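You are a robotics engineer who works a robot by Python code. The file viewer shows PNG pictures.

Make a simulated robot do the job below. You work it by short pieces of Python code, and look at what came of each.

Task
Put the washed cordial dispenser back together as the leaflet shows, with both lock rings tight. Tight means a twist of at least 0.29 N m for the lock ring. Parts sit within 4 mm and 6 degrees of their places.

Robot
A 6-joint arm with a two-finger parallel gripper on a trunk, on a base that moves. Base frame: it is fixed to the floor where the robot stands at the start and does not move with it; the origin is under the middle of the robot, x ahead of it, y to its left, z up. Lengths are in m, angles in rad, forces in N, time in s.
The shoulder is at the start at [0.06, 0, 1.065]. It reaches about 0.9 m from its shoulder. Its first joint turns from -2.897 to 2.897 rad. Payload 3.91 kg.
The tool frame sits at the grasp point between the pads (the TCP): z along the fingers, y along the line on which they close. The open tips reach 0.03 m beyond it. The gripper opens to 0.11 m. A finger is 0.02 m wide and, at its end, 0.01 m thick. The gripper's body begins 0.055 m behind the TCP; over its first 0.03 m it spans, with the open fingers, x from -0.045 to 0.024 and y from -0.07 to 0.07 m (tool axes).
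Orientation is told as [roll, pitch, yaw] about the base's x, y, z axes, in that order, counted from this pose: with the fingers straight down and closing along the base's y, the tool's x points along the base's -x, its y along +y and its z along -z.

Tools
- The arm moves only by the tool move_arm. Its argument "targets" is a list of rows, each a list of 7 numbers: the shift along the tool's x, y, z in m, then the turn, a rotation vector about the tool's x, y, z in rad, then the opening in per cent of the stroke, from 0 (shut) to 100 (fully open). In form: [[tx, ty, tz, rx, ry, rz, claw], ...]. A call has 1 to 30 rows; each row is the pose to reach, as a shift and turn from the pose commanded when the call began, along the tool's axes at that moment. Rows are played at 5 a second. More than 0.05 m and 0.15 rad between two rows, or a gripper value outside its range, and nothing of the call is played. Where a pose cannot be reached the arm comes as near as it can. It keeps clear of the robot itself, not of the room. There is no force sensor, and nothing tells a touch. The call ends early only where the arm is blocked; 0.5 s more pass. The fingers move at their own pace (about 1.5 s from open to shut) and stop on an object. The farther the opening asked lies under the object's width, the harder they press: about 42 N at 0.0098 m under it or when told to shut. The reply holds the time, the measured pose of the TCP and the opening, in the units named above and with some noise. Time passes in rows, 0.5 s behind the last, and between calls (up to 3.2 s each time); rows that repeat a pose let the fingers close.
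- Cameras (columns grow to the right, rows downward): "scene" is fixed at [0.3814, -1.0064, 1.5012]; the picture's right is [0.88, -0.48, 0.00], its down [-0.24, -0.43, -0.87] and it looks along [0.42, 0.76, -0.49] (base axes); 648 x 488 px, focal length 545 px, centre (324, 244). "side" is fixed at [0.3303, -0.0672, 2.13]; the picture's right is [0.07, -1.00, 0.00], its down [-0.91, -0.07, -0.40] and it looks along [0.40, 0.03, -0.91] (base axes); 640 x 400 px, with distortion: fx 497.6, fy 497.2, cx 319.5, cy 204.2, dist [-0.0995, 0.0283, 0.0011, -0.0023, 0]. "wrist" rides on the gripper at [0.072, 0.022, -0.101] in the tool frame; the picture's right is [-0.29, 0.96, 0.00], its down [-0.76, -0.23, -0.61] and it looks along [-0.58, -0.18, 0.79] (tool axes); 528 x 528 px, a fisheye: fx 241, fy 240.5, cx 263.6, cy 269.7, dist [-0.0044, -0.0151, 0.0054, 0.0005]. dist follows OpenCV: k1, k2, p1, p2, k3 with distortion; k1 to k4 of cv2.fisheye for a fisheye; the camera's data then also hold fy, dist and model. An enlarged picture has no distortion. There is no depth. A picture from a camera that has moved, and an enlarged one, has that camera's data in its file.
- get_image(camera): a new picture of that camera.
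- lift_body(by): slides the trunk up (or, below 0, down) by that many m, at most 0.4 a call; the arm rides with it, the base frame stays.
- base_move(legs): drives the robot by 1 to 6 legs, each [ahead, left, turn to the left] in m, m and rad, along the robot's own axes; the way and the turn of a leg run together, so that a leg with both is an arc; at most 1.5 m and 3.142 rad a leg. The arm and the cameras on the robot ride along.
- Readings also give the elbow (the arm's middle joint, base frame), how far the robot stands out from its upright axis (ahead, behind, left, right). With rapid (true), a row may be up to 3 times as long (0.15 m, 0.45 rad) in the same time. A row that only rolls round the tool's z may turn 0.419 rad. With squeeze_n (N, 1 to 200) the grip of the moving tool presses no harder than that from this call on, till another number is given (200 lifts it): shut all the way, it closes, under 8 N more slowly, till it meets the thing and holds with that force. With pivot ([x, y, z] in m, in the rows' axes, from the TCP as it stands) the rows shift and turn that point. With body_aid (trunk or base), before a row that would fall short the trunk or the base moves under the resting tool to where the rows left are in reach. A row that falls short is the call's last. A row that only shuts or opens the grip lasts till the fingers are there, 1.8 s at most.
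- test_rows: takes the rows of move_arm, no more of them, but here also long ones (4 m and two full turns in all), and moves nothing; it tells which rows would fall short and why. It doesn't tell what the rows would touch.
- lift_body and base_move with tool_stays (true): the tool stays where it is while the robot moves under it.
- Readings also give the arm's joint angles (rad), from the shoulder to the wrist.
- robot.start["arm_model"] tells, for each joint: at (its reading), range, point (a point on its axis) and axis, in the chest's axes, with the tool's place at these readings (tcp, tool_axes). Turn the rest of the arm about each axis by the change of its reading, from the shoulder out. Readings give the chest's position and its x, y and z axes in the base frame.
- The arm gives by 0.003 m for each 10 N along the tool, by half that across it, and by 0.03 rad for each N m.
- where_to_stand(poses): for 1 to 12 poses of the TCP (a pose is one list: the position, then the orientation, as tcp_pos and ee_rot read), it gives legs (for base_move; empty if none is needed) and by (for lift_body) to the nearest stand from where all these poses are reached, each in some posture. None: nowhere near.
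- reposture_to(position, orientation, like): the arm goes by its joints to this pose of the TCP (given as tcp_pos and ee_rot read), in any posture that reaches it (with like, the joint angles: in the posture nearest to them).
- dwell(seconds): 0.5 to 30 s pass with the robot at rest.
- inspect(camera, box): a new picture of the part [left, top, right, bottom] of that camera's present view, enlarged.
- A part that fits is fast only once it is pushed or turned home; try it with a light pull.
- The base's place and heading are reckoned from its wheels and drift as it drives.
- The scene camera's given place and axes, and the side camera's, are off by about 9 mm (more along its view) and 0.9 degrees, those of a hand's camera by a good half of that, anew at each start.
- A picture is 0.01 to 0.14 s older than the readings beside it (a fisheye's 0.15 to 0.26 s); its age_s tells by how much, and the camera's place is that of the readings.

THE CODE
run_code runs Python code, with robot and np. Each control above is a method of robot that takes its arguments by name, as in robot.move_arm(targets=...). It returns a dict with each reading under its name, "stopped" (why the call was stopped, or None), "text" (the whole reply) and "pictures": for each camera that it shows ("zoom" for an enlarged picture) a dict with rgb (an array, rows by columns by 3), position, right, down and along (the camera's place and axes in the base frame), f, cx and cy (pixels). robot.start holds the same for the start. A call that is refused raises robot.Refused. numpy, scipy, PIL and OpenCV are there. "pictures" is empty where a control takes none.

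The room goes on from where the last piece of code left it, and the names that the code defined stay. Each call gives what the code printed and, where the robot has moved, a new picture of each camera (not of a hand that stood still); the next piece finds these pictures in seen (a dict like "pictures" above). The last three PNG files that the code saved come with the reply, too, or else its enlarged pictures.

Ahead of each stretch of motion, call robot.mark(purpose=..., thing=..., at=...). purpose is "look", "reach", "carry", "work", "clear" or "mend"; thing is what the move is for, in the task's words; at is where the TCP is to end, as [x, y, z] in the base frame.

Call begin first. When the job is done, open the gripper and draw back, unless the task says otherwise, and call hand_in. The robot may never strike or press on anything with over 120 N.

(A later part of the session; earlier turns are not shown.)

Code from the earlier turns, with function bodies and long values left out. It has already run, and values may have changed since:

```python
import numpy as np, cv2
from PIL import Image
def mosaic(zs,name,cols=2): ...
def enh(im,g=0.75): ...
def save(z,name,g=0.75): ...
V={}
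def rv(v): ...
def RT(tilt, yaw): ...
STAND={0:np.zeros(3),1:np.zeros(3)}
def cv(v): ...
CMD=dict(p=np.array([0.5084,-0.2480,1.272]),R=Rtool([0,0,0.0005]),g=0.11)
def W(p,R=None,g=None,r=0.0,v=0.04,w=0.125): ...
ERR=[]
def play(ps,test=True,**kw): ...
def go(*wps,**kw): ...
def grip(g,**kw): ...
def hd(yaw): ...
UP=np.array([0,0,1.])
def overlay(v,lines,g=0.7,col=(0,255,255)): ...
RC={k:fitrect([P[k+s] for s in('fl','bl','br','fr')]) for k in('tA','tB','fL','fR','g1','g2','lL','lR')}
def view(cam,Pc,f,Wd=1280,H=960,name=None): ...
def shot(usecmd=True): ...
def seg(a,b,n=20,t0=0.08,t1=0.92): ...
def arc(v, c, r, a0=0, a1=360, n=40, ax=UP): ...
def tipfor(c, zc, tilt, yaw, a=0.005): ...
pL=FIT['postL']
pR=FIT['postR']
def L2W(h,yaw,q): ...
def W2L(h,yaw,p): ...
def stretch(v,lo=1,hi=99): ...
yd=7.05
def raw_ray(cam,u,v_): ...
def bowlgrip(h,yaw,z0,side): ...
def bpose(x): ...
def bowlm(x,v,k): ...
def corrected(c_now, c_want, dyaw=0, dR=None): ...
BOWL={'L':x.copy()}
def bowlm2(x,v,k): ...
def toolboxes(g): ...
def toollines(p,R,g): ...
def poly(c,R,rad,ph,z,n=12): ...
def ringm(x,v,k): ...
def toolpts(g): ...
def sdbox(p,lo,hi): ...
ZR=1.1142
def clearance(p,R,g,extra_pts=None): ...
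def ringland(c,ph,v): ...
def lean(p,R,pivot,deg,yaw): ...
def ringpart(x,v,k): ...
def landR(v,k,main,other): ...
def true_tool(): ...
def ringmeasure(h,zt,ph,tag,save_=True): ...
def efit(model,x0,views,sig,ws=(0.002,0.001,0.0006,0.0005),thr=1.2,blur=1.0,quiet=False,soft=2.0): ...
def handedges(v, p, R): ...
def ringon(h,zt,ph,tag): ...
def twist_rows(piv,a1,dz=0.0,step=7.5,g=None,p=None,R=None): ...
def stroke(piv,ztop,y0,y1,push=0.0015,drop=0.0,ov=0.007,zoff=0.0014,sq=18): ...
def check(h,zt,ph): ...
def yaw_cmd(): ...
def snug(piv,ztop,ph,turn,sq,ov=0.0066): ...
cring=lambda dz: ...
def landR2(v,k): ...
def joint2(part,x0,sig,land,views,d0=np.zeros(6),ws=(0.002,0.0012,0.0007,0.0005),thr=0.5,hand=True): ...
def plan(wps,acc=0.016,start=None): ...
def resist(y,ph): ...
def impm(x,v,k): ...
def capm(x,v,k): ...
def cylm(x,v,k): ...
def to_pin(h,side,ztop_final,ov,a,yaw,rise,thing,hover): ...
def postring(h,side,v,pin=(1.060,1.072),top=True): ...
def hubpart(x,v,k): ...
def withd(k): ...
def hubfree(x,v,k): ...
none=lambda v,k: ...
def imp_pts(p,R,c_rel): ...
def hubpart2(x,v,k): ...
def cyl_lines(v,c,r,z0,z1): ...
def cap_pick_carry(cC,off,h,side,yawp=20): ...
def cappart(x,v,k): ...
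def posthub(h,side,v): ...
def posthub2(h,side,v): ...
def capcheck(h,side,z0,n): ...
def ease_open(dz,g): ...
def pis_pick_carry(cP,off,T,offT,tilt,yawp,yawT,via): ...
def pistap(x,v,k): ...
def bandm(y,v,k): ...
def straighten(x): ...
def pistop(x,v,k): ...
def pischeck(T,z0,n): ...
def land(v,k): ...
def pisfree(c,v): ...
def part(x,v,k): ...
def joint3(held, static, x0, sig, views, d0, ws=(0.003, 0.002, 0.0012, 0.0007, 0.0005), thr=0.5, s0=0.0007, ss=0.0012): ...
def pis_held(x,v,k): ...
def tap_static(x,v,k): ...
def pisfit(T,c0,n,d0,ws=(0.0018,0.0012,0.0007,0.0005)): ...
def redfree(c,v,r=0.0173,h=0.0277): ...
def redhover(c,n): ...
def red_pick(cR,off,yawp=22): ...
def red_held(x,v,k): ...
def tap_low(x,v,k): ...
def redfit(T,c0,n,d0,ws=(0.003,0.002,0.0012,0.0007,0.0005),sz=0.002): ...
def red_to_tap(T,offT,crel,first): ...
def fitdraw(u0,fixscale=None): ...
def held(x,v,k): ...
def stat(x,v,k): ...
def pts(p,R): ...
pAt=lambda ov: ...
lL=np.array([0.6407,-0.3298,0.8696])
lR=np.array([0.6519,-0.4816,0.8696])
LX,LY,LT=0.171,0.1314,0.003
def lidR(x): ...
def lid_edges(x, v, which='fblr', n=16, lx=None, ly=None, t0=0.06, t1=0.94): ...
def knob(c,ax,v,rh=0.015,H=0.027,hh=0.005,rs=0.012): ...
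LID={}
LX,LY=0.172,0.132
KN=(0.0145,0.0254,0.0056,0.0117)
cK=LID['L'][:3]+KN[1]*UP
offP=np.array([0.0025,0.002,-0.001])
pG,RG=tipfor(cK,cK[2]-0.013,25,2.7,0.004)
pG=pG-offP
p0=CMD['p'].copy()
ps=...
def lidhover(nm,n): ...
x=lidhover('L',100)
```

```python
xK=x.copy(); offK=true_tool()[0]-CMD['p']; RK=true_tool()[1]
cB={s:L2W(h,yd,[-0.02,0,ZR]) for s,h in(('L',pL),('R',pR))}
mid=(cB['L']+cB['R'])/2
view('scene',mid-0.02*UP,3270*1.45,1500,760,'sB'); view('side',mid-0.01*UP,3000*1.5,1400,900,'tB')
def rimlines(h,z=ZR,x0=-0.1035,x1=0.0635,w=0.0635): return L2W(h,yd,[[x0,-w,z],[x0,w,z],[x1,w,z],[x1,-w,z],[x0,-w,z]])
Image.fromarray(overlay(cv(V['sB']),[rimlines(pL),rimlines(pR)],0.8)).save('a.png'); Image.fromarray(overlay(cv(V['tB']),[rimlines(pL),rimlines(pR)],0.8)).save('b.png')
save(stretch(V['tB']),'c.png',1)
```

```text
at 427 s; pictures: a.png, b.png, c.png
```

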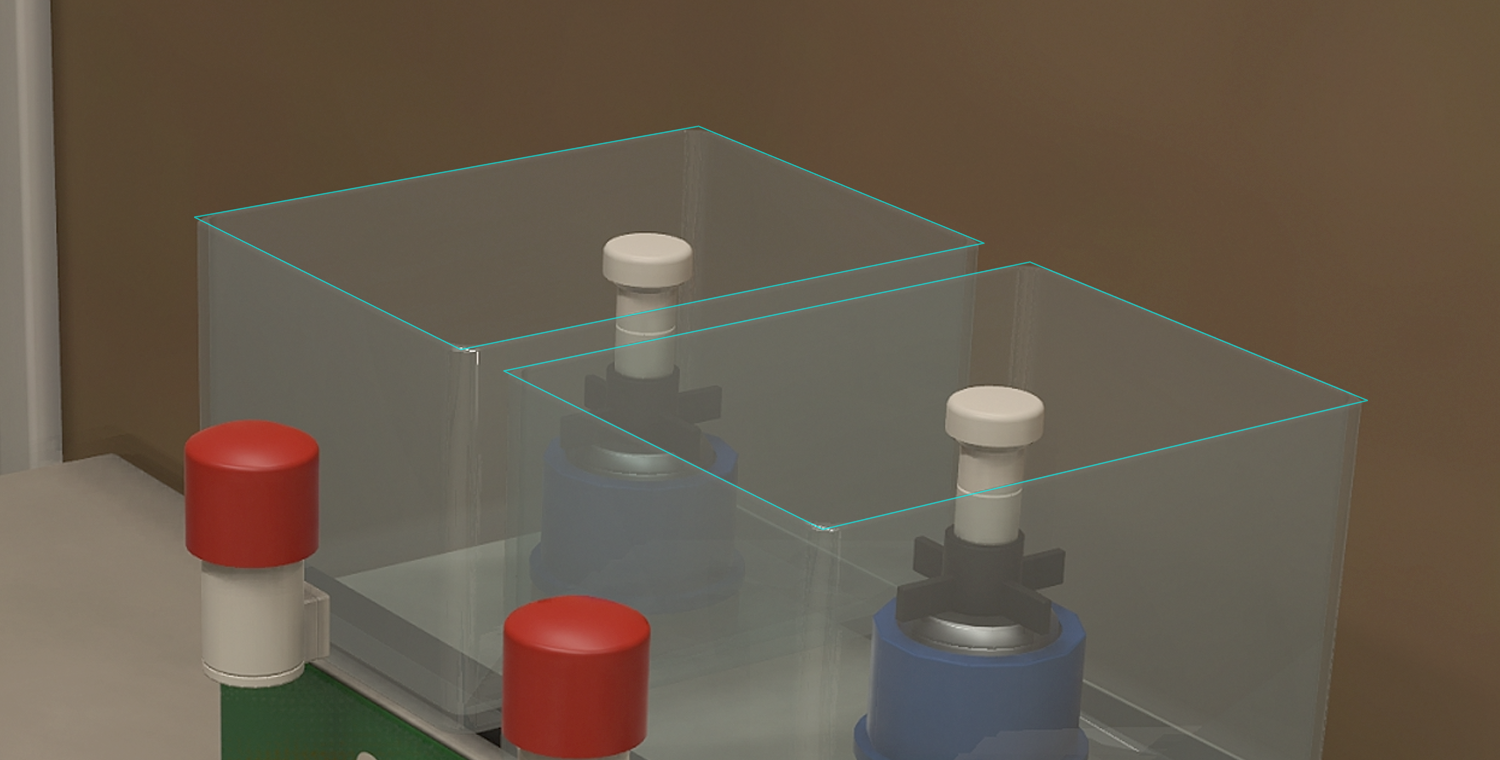

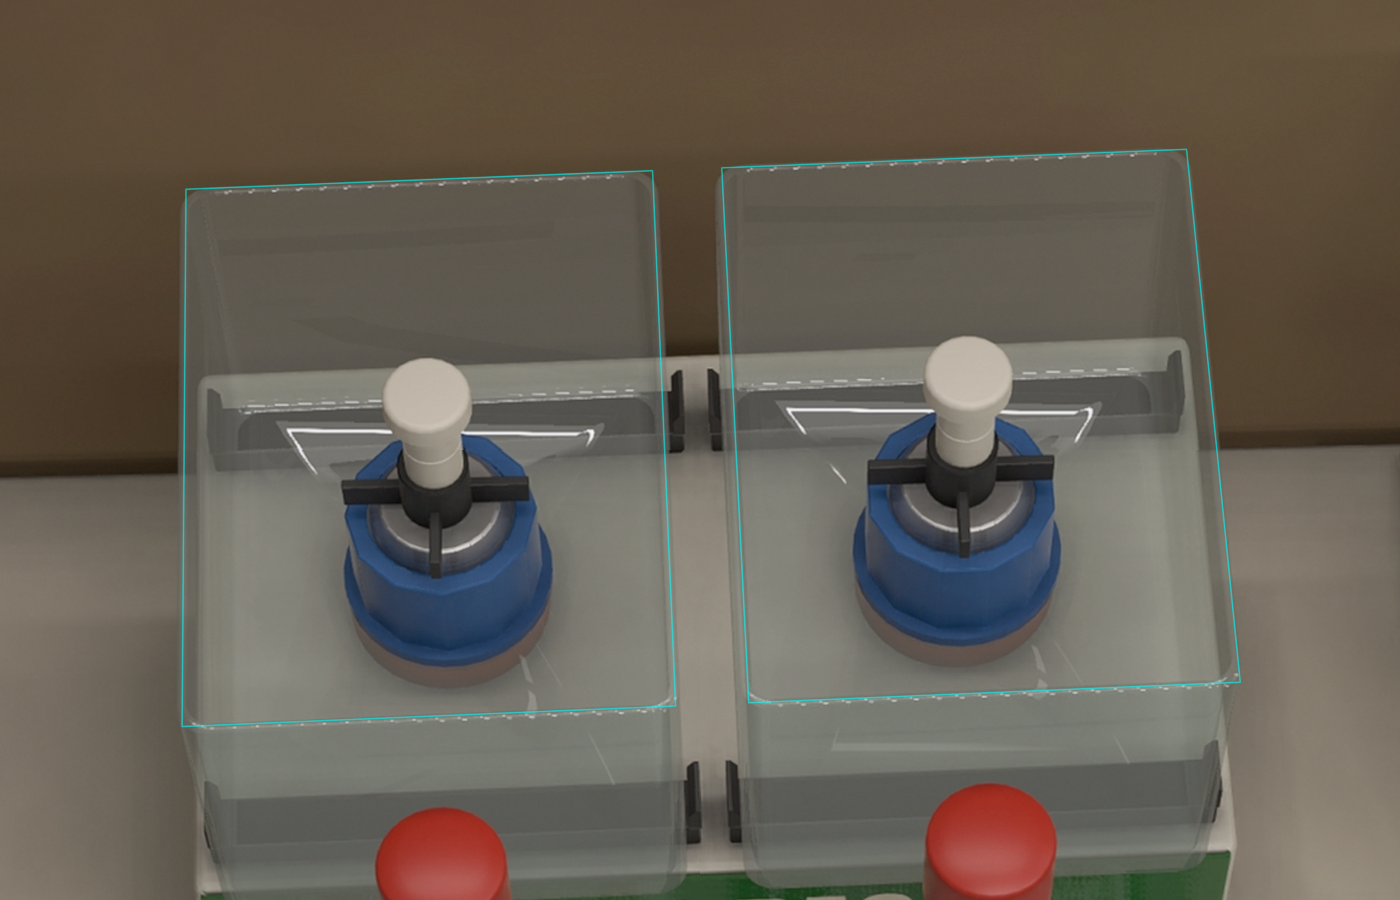

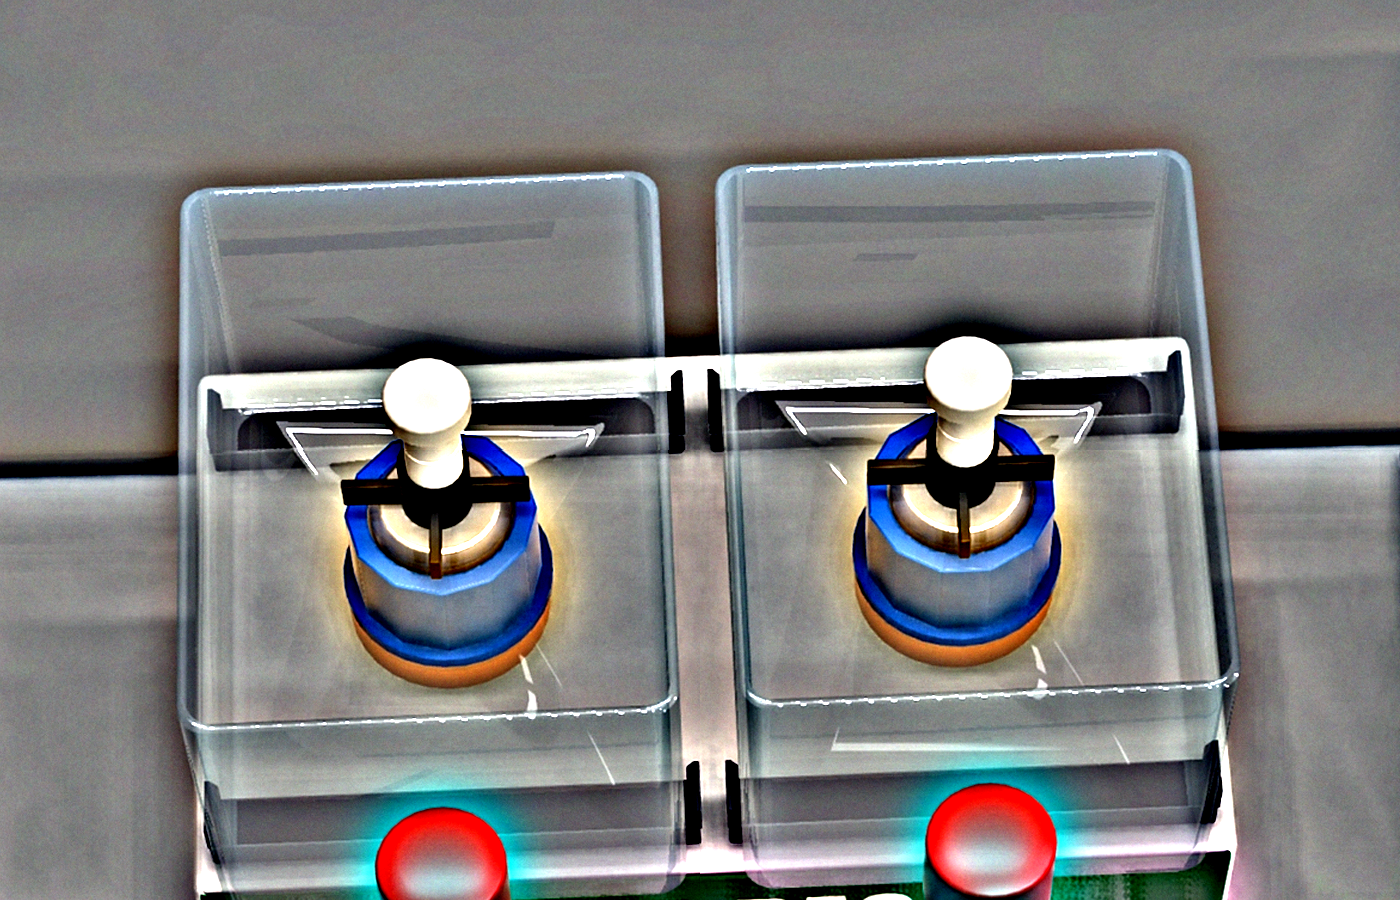

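```python
def rim_model(x,v,side,a=0.085,b=0.065):
    c=x[:3]; R=rv([0,0,np.radians(x[3])]); Wp=lambda *q:c+R@np.array(q,float); e=0.0003
    S=dict(f=seg(Wp(-a,-b,-0.001),Wp(-a,b,-0.001),20,0.1,0.9),b=seg(Wp(a-e,-b,-e),Wp(a-e,b,-e),20,0.1,0.9),l=seg(Wp(-a,b-e,-e),Wp(a,b-e,-e),24,0.08,0.92),r=seg(Wp(-a,-b+e,-e),Wp(a,-b+e,-e),24,0.08,0.92))
    if v['cam']=='side':
        S['l']=seg(Wp(-a,b,-0.001),Wp(a,b,-0.001),24,0.08,0.92); S['r']=seg(Wp(-a,-b,-0.001),Wp(a,-b,-0.001),24,0.08,0.92)
        return np.concatenate([S['b'],S['l'] if side=='L' else S['l'][14:],S['r'] if side=='R' else S['r'][14:]])
    return np.concatenate([S['b'],S['l']])
RIM={}
for s,h in(('L',pL),('R',pR)):
    x0=np.r_[cB[s][:2],1.1137,yd,0.085,0.065]
    xr=efit(lambda x,v,k:rim_model(x,v,s,x[4],x[5]),x0,['sB','tB'],[0.001,0.001,0.001,0.4,0.00005,0.0004],thr=0.4); RIM[s]=xr; print(s,xr,W2L(h,yd,xr[None,:3])*1000); mosaic(efit.ims,'a%s.png'%s)
```

```text
sB n 44 / 44 med|e| mm 0.06
  tB n 47 / 54 med|e| mm 0.09
L [0.9806 0.0744 1.1141 7.2893 0.085  0.0649] [[ -20.7641   -0.0998 1114.135 ]]
  sB n 44 / 44 med|e| mm 0.09
  tB n 50 / 54 med|e| mm 0.06
R [ 0.9984 -0.0694  1.1134  7.0517  0.085   0.0654] [[ -20.7603    0.8965 1113.3534]]
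at 427 s; pictures: aL.png, aR.png
```

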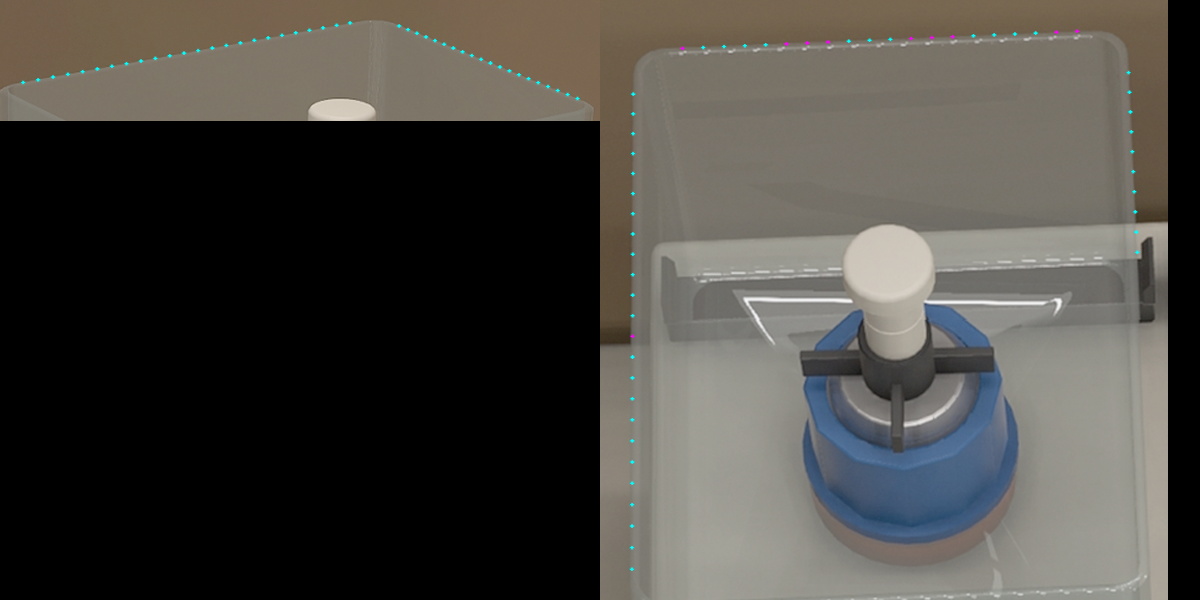

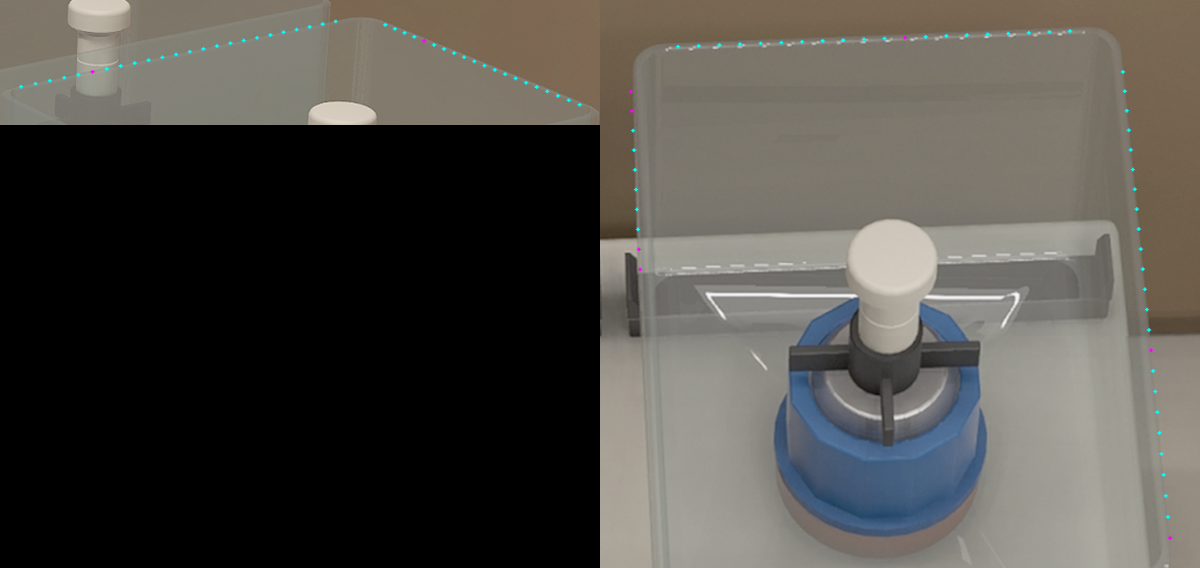

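```python
ZL=1.1168
def lid_pick_carry(xK,offK,RK,side,h,offT,yawp,via):
    cK=xK[:3]+KN[1]*UP; pG,RG=tipfor(cK,cK[2]-0.013,25,yawp,0.004); ptrue=pG.copy(); pG=pG-offK; dR=RK@CMD['R'].T
    robot.mark(purpose='reach',thing='white lid',at=pG.tolist())
    go(W(pG,RG,v=0.012)); r=grip(0,squeeze_n=40); assert 0.025<r['opening']<0.031
    crel=RG.T@(xK[:3]-ptrue); yawD=yawp+7.1-xK[3]
    cD=L2W(h,yd,[-0.0203,0.0002,ZL]); RD=RT(25,yawD); pD=cD-RD@crel-offT
    robot.mark(purpose='carry',thing='white lid',at=pD.tolist())
    p0=CMD['p'].copy(); zc=pD[2]+0.032
    ps=plan([W(p0+0.03*UP,v=0.015,r=0.008),W(via(p0),r=0.09,v=0.035),W([*(pD-0.215*hd(7)-0.02*hd(97))[:2],zc+0.004],RD,r=0.07,v=0.035),W([*(pD-0.004*hd(7))[:2],zc-0.004],RD,r=0.012,v=0.03),W(pD+0.019*UP,RD,v=0.01),W(pD+0.014*UP,RD,v=0.004)])
    worst=1
    for i in range(len(ps)-1):
      for t in np.linspace(0,1,6):
        p=ps[i][0]*(1-t)+ps[i+1][0]*t; R=ps[i][1]; c=p+offT+R@crel
        q=W2L(h,yd,c[None])[0]
        if q[0]+0.086>-0.150 and c[1]+0.07>-0.16: worst=min(worst,c[2]-0.011-(1.1138 if q[0]+0.086>-0.112 else 1.078))
    print('least height of the plug over the dispenser',worst,len(ps)); assert worst>0.004
    play(ps); shot(); return crel,cD,RD
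offT=np.array([0.002,0.0025,-0.0012])
crel,cD,RD=lid_pick_carry(xK,offK,RK,'L',pL,offT,2.7,lambda p0:np.array([0.665,-0.25,1.10]))
c0=CMD['p']+offT+CMD['R']@crel
view('scene',c0-0.01*UP,3270*2,1500,700,'s101'); view('side',c0,3000*1.6,900,900,'t101'); view('wrist',c0-0.05*hd(7)-0.01*UP,380,1200,900,'w101')
save(V['s101'],'a.png',0.8); save(V['t101'],'b.png',0.8); save(V['w101'],'c.png',0.8)
```

```text
n 4 t 427.9 tcp [0.6284, -0.333, 0.914] err mm [ 1.6 -1.  -0.5] mrad [-1.  0.  3.] open 0.0458 q [ 0.72  0.84  1.81  1.08  0.34 -1.78] chest z 1.1458
n 1 t 428.7 tcp [0.6288, -0.3334, 0.913] err mm [ 2.  -1.4 -1.5] mrad [-1.  0.  3.] open 0.0283 q [ 0.72  0.84  1.81  1.07  0.34 -1.77] chest z 1.1458
least height of the plug over the dispenser 0.006000000000000227 27
n 27 t 435.1 tcp [0.9693, 0.0704, 1.1763] err mm [-1.1 -0.9  0.5] mrad [1. 1. 2.] open 0.0283 q [-0.23  1.09  0.34 -0.05  1.29  0.12] chest z 1.1468
at 435 s; pictures: scene, wrist, side, a.png, b.png, c.png
```

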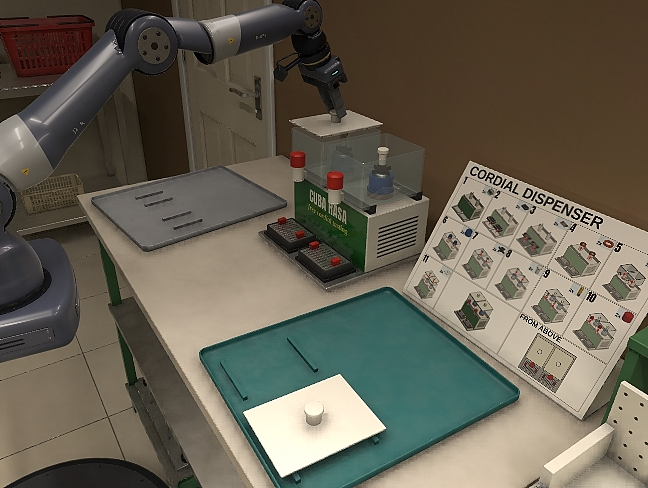

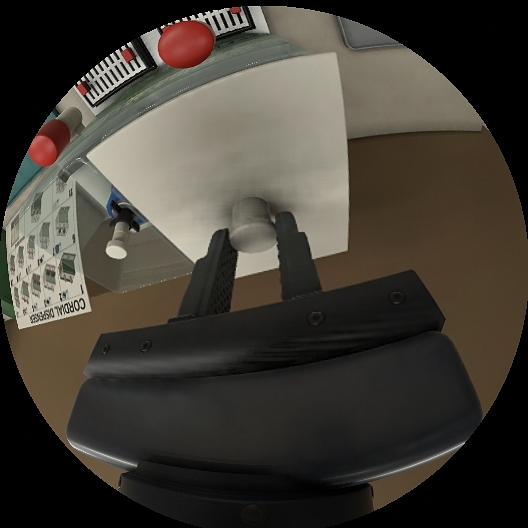

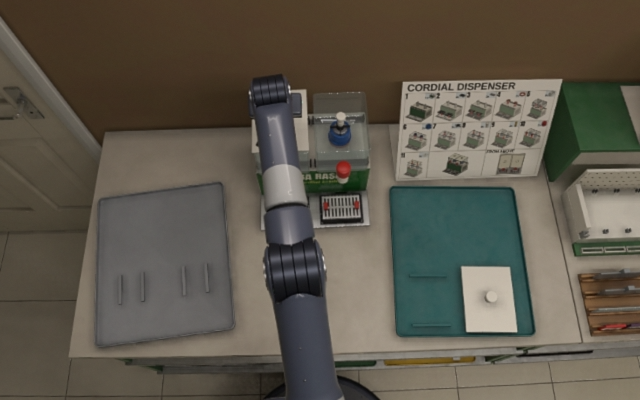

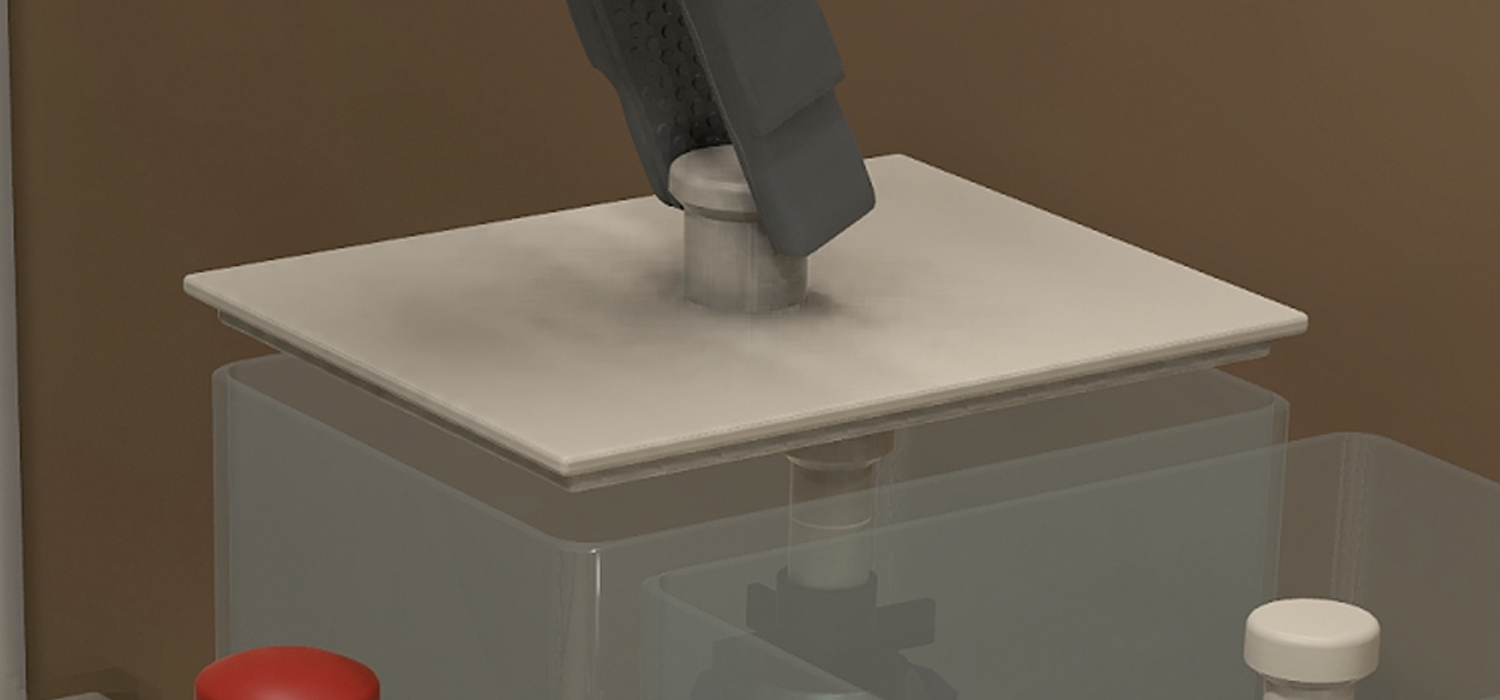

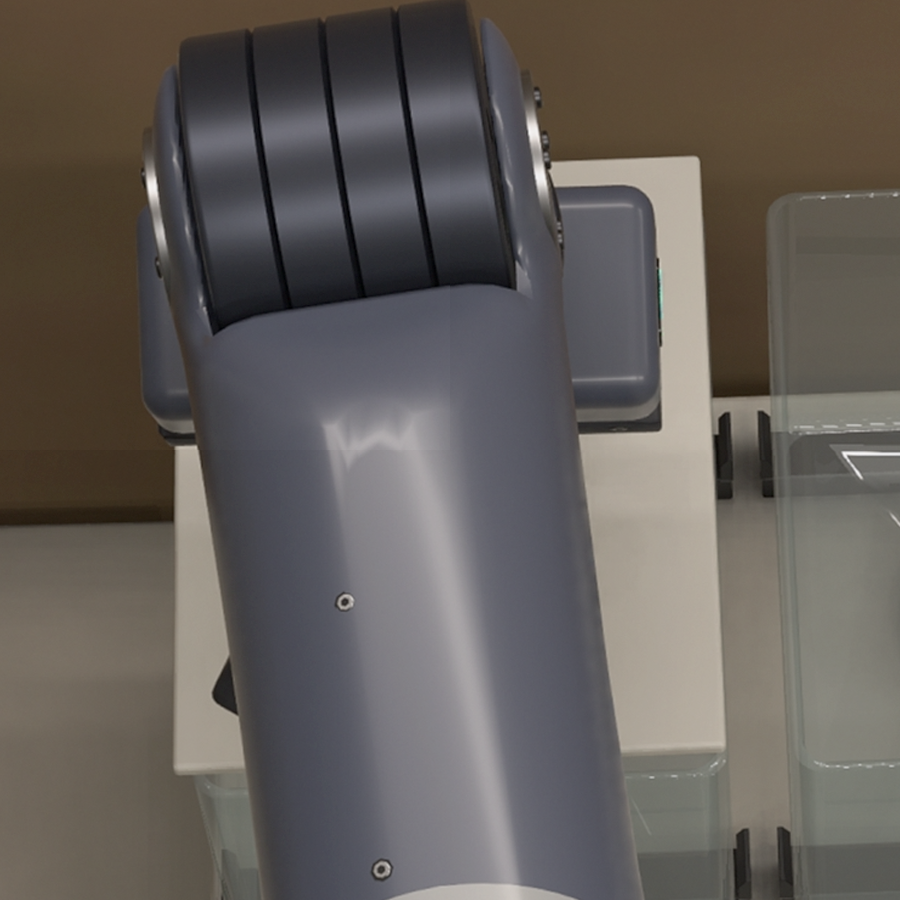

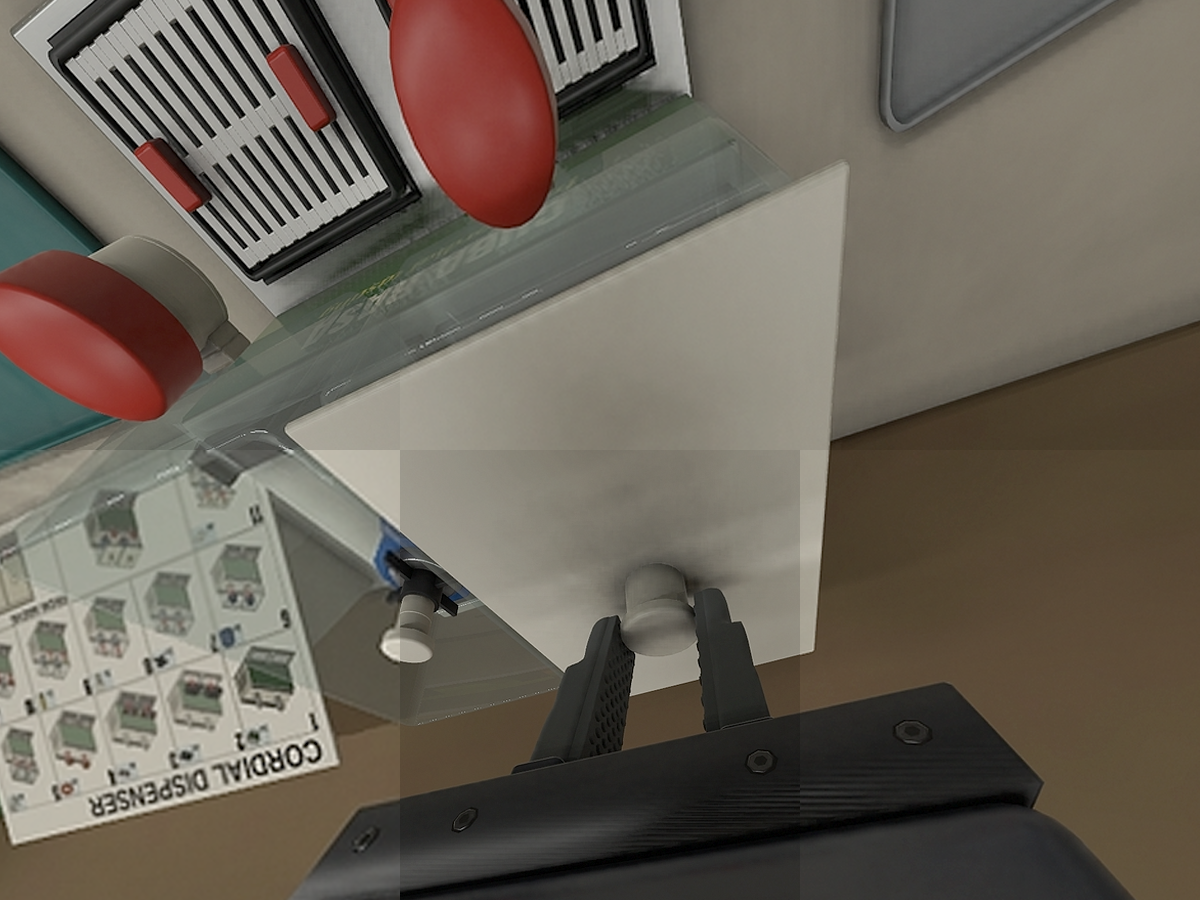

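```python
def lidfit(c0,n,h,side,tside):
    def held(x,v,k):
        if v['cam']=='scene': return np.concatenate([lid_edges(x,v,'fr',24),lid_edges(x,v,'l',16,t0=0.04,t1=0.55),lid_edges(x,v,'b',16,t0=0.05,t1=0.9)])
        if v['cam']=='side': return np.concatenate([lid_edges(x,v,ch,nn,t0=a,t1=b) for ch,nn,a,b in tside])
        return np.concatenate([lid_edges(x,v,'f',24),lid_edges(x,v,'l',24),lid_edges(x,v,'r',16,t0=0.05,t1=0.7)])
    st=lambda x,v,k: np.zeros((0,2,3))
    x=joint3(held,st,np.r_[c0,7.1,0,0],[0.003,0.003,0.003,1,0.02,0.02],['s%d'%n,'t%d'%n,'w%d'%n],np.r_[0,0,0,0,0,-0.001],ws=(0.003,0.002,0.0012,0.0007,0.0005),thr=0.8)
    print(x,'local mm',W2L(h,yd,x[None,:3])[0]*1000,'rim fit local',W2L(h,yd,RIM[side][None,:3])[0]*1000); mosaic(efit.ims,'a.png',2); return x
x=lidfit(c0,101,pL,'L',[('r',24,0.04,0.96),('l',14,0.04,0.48),('b',6,0.04,0.24),('f',5,0.03,0.16),('f',4,0.88,0.97)])
```

```text
s101 n 80 / 80 med|e| mm 0.07
  t101 n 46 / 53 med|e| mm 0.11
  w101 n 64 / 64 med|e| mm 0.08
  hand n 22 / 28 med|e| mm 0.07
 tool error mrad,mm [ 0.15  0.53  0.32 -1.18  2.44 -0.19] stale mm 0.7 true-cmd [ 1.4   4.28 -0.  ]
[0.9802 0.0762 1.1311 7.0436 0.0049 0.0011] local mm [ -20.9086    1.8119 1131.0518] rim fit local [ -20.7641   -0.0998 1114.135 ]
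at 435 s; pictures: a.png
```

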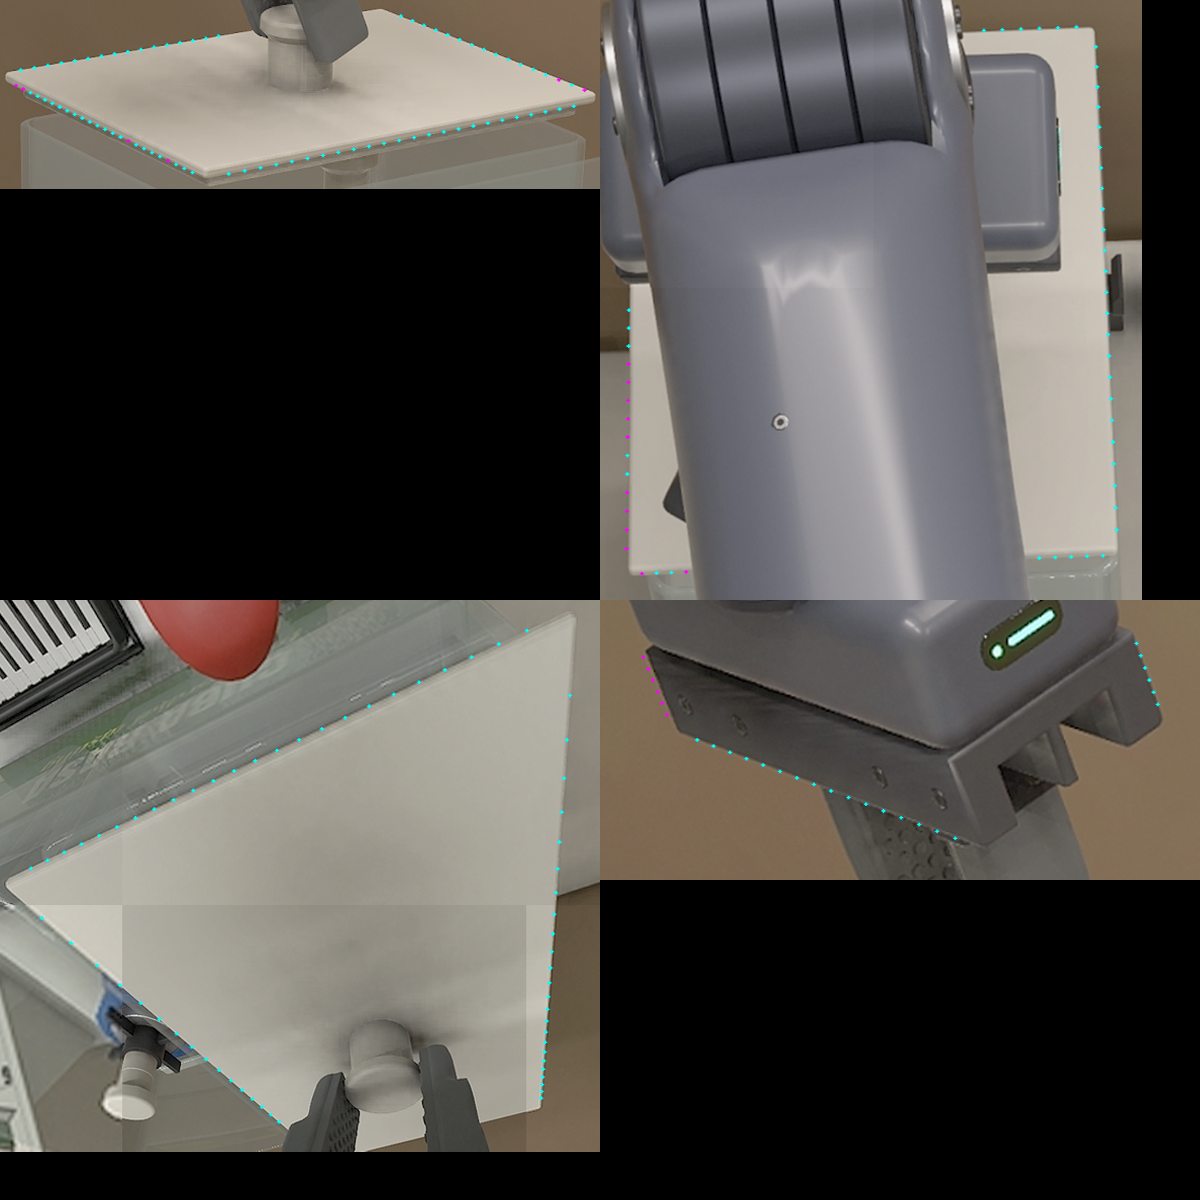

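```python
def lid_lower(x,h,tgt,yawT,push=0.001):
    cT=L2W(h,yd,[tgt[0],tgt[1],x[2]-0.003])
    p1,R1=corrected(x[:3],cT,yawT-x[3],rv([-x[4],-x[5],0])); pE=p1-(cT[2]-ZL+push)*UP
    robot.mark(purpose='carry',thing='white lid',at=pE.tolist())
    go(W(p1,R1,v=0.003),W(pE,v=0.0025)); shot(); return pE
pE=lid_lower(x,pL,(-0.0206,0.0),7.1)
c0=L2W(pL,yd,[-0.0206,0,ZL+max(0,ERR[-1][2]/1000-0.001)])
view('scene',c0-0.0*UP,3270*2,1500,700,'s102'); view('side',c0,3000*1.6,900,900,'t102'); view('wrist',c0-0.05*hd(7)-0.01*UP,380,1200,900,'w102')
x2=lidfit(c0,102,pL,'L',[('r',24,0.04,0.96),('l',14,0.04,0.48),('b',6,0.04,0.24),('f',5,0.03,0.16),('f',4,0.88,0.97)])
save(V['s102'],'b.png',0.8)
```

```text
n 8 t 436.9 tcp [0.9705, 0.0681, 1.1634] err mm [-0.4 -1.7  2.8] mrad [ 4. -7.  2.] open 0.0283 q [-0.23  1.08  0.4  -0.05  1.23  0.12] chest z 1.1469
  s102 n 79 / 80 med|e| mm 0.09
  t102 n 45 / 53 med|e| mm 0.19
  w102 n 60 / 64 med|e| mm 0.04
  hand n 22 / 28 med|e| mm 0.12
 tool error mrad,mm [-0.12 -0.15  0.61 -2.06  1.51  1.37] stale mm 0.7 true-cmd [0.35 2.86 2.42]
[ 0.9797  0.074   1.1185  6.8679 -0.0134 -0.0017] local mm [ -21.6622   -0.3456 1118.4747] rim fit local [ -20.7641   -0.0998 1114.135 ]
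at 437 s; pictures: scene, wrist, side, a.png, b.png
```

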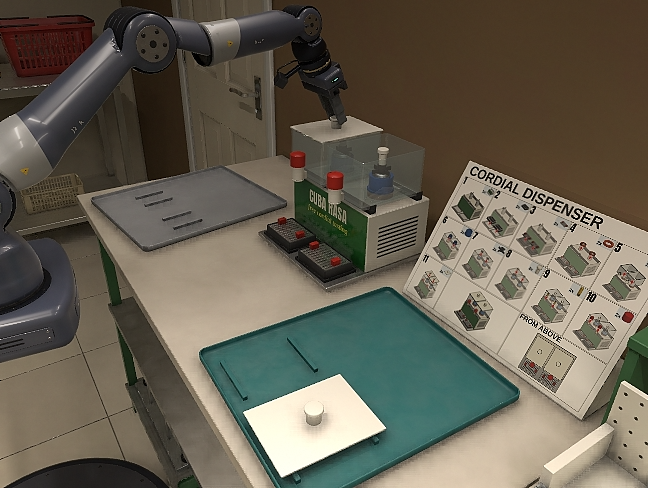

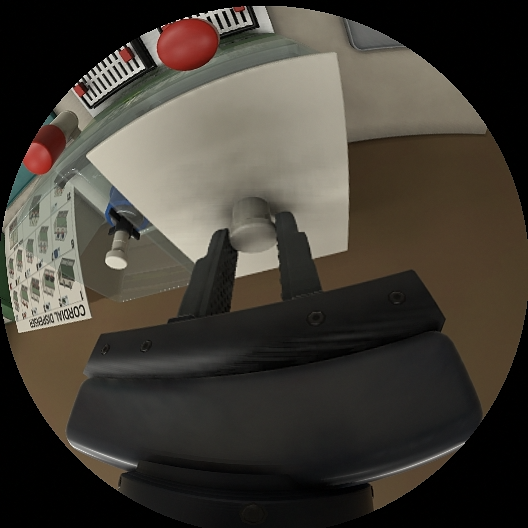

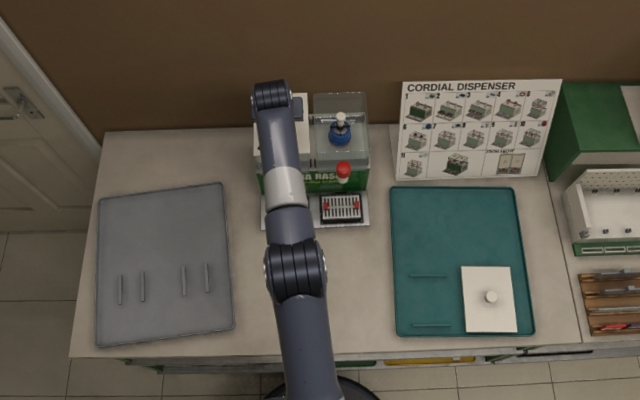

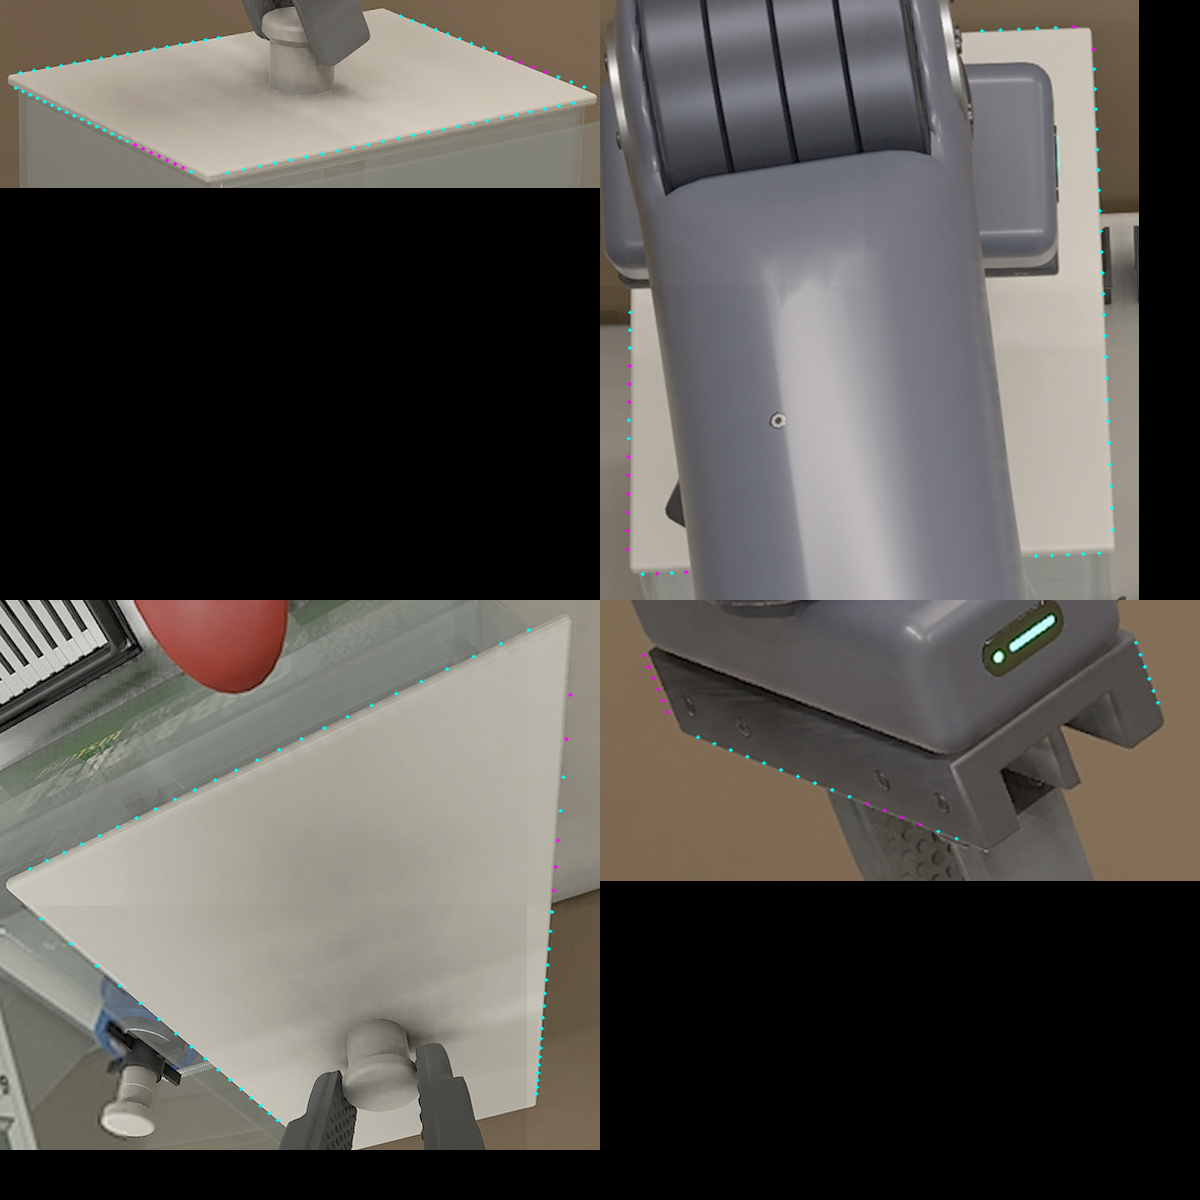

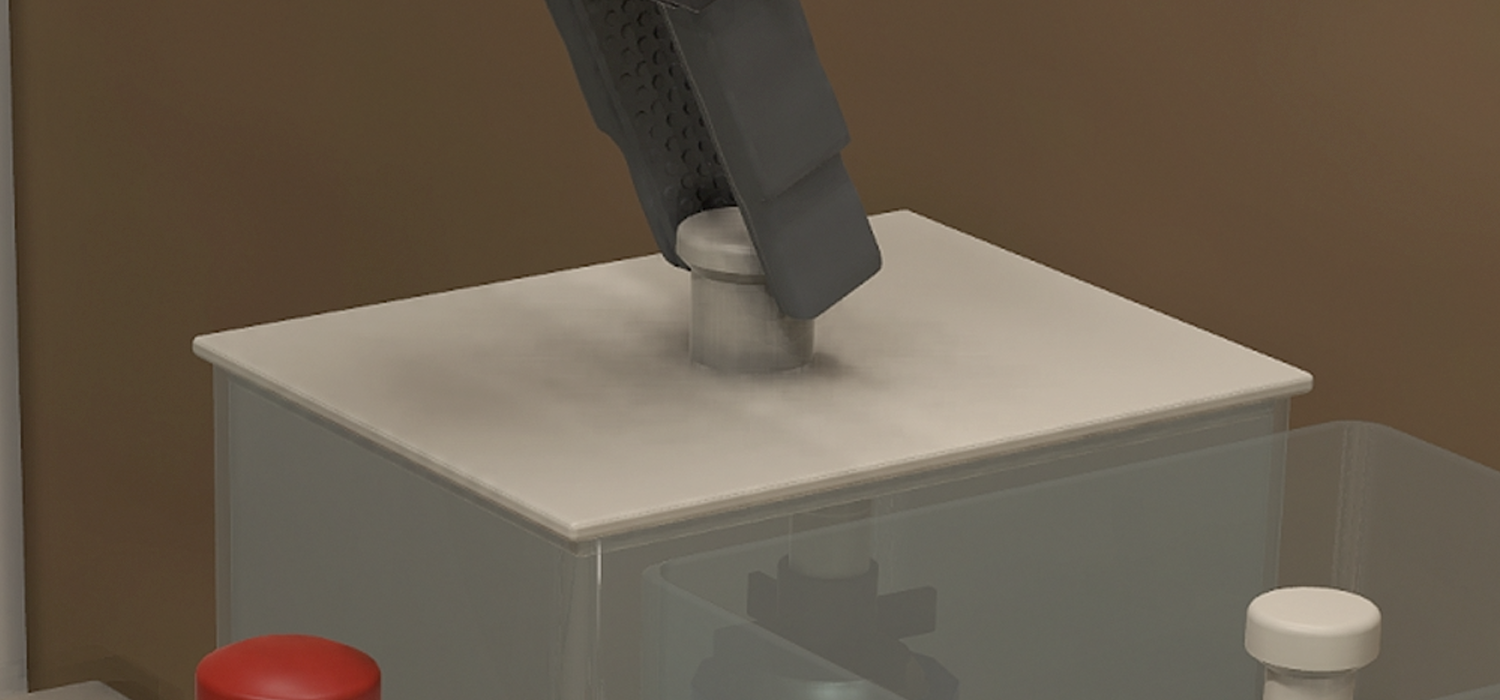

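```python
def lidrest(h,views,tside,z0=1.117):
    def m(x,v,k):
        if v['cam']=='scene':
            c=x[:3]; R=lidR(x); a,b=LX/2,LY/2
            cs=[seg(c+R@[sx*(a-0.0003),sy*(b-0.0003),-0.0022],c+R@[sx*(a-0.0003),sy*(b-0.0003),-0.0008],4) for sx,sy in((-1,1),(1,-1))]
            return np.concatenate([lid_edges(x,v,'l',20,t0=0.04,t1=0.55),lid_edges(x,v,'l',4,t0=0.93,t1=0.98),lid_edges(x,v,'b',20,t0=0.05,t1=0.9)]+cs)
        return np.concatenate([lid_edges(x,v,ch,nn,t0=a,t1=b) for ch,nn,a,b in tside])
    x=efit(m,np.r_[L2W(h,yd,[-0.0206,0,z0]),7.1,0,0],views,[0.001,0.001,0.002,0.5,0.01,0.01],ws=(0.0015,0.001,0.0006,0.0005),thr=0.8)
    print(x,'local mm',W2L(h,yd,x[None,:3])[0]*1000); return x
x2=lidrest(pL,['s102','t102'],[('r',24,0.04,0.96),('l',14,0.04,0.48),('b',6,0.04,0.24),('f',5,0.03,0.16),('f',4,0.88,0.97)])
vs=cv(V['s102']); cs=[L2W(pL,yd,[-0.0206+sx*0.083,sy*0.063,1.114]) for sx,sy in((-1,1),(-1,-1),(1,-1))]
zs=[view('scene',c,3270*5,500,400) for c in cs]; mosaic([enh(z['rgb'],0.7) for z in zs],'b.png',3)
```

```text
s102 n 48 / 52 med|e| mm 0.03
  t102 n 48 / 53 med|e| mm 0.10
[0.9815 0.074  1.1176 7.3404 0.0015 0.0024] local mm [ -19.8696   -0.5345 1117.5628]
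at 437 s; pictures: b.png
```

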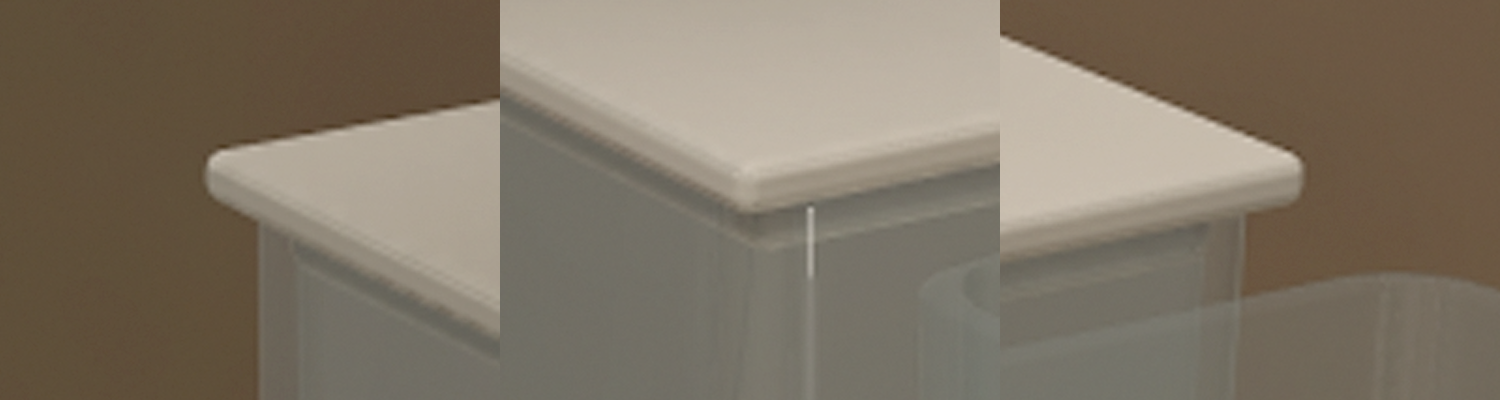

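```python
cK=LID['R'][:3]+KN[1]*UP; offP=np.array([0.005,0.0007,-0.0014])
pG,RG=tipfor(cK,cK[2]-0.013,25,1.0,0.004); pG=pG-offP
robot.mark(purpose='clear',thing='white lid',at=(CMD['p']+[-0.06,0,0.035]).tolist())
play([(CMD['p']+0.0015*UP,CMD['R'],0),(CMD['p']+0.0015*UP,CMD['R'],0.046)],test=False)
p0=CMD['p'].copy()
ps=plan([W(p0-0.03*CMD['R'][:,2],v=0.02,r=0.015),W([0.85,-0.02,1.20],r=0.08),W([0.70,-0.36,1.10],RG,r=0.1),W(pG+0.085*UP,RG,r=0.05),W(pG+0.036*UP,RG,v=0.025),W(pG+0.026*UP,RG,v=0.008)])
print(min(clearance(p,R,g) for p,R,g in ps), len(ps))
kL=L2W(pL,yd,[-0.02,0,1.143])
for p,R,g in ps:
    Q,_=toolpts(g); Wd=p+Q@R.T; dd=np.linalg.norm(Wd[:,:2]-kL[:2],axis=1); m_=Wd[:,2]<1.146
    if m_.any(): assert dd[m_].min()>0.018
play(ps[:5])
robot.mark(purpose='reach',thing='white lid',at=pG.tolist())
play(ps[5:]); shot()
x=lidhover('R',103)
view('side',L2W(pL,yd,[-0.02,0,1.117]),3000*1.6,900,900,'t103'); view('scene',L2W(pL,yd,[-0.02,0,1.117]),3270*2,1500,700,'s103L')
ALLS=[(ch,20,0.05,0.95) for ch in 'fblr']; xs=lidrest(pL,['s103L','t103'],ALLS); mosaic(efit.ims,'b.png')
```

```text
n 2 t 437.7 tcp [0.9703, 0.0685, 1.1618] err mm [-0.6 -1.3 -0.3] mrad [-3. -0.  1.] open 0.0453 q [-0.23  1.08  0.39 -0.06  1.24  0.12] chest z 1.1468
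(0.035, 3) 25
n 5 t 439.2 tcp [0.8799, -0.0004, 1.1962] err mm [ 1.1 -1.2  0.5] mrad [-5. -4.  1.] open 0.0453 q [-0.14  0.7   0.97 -0.02  1.03  0.04] chest z 1.1468
n 20 t 444.1 tcp [0.6403, -0.4849, 0.9402] err mm [ 2.6 -1.5 -0.2] mrad [ 2. -1.  7.] open 0.0453 q [ 0.93  0.96  1.38  0.62  0.64 -1.43] chest z 1.1469
  w103 n 38 / 40 med|e| mm 0.18
  w103w n 48 / 48 med|e| mm 0.06
  s103 n 52 / 56 med|e| mm 0.03
  hand n 20 / 28 med|e| mm 0.18
 tool error mrad,mm [-0.06 -0.63  0.68  1.72 -0.25 -2.77] stale mm 2.3 true-cmd [ 5.25  1.26 -3.07]
[ 0.6513 -0.4827  0.8693  2.8481] [ -0.1027  -0.1242   0.0712 -36.4738]
  s103L n 52 / 52 med|e| mm 0.05
  t103 n 80 / 80 med|e| mm 0.13
[ 0.9803  0.074   1.1178  7.038  -0.002  -0.0006] local mm [ -21.0695   -0.4281 1117.8302]
at 444 s; pictures: scene, wrist, side, a.png, b.png
```

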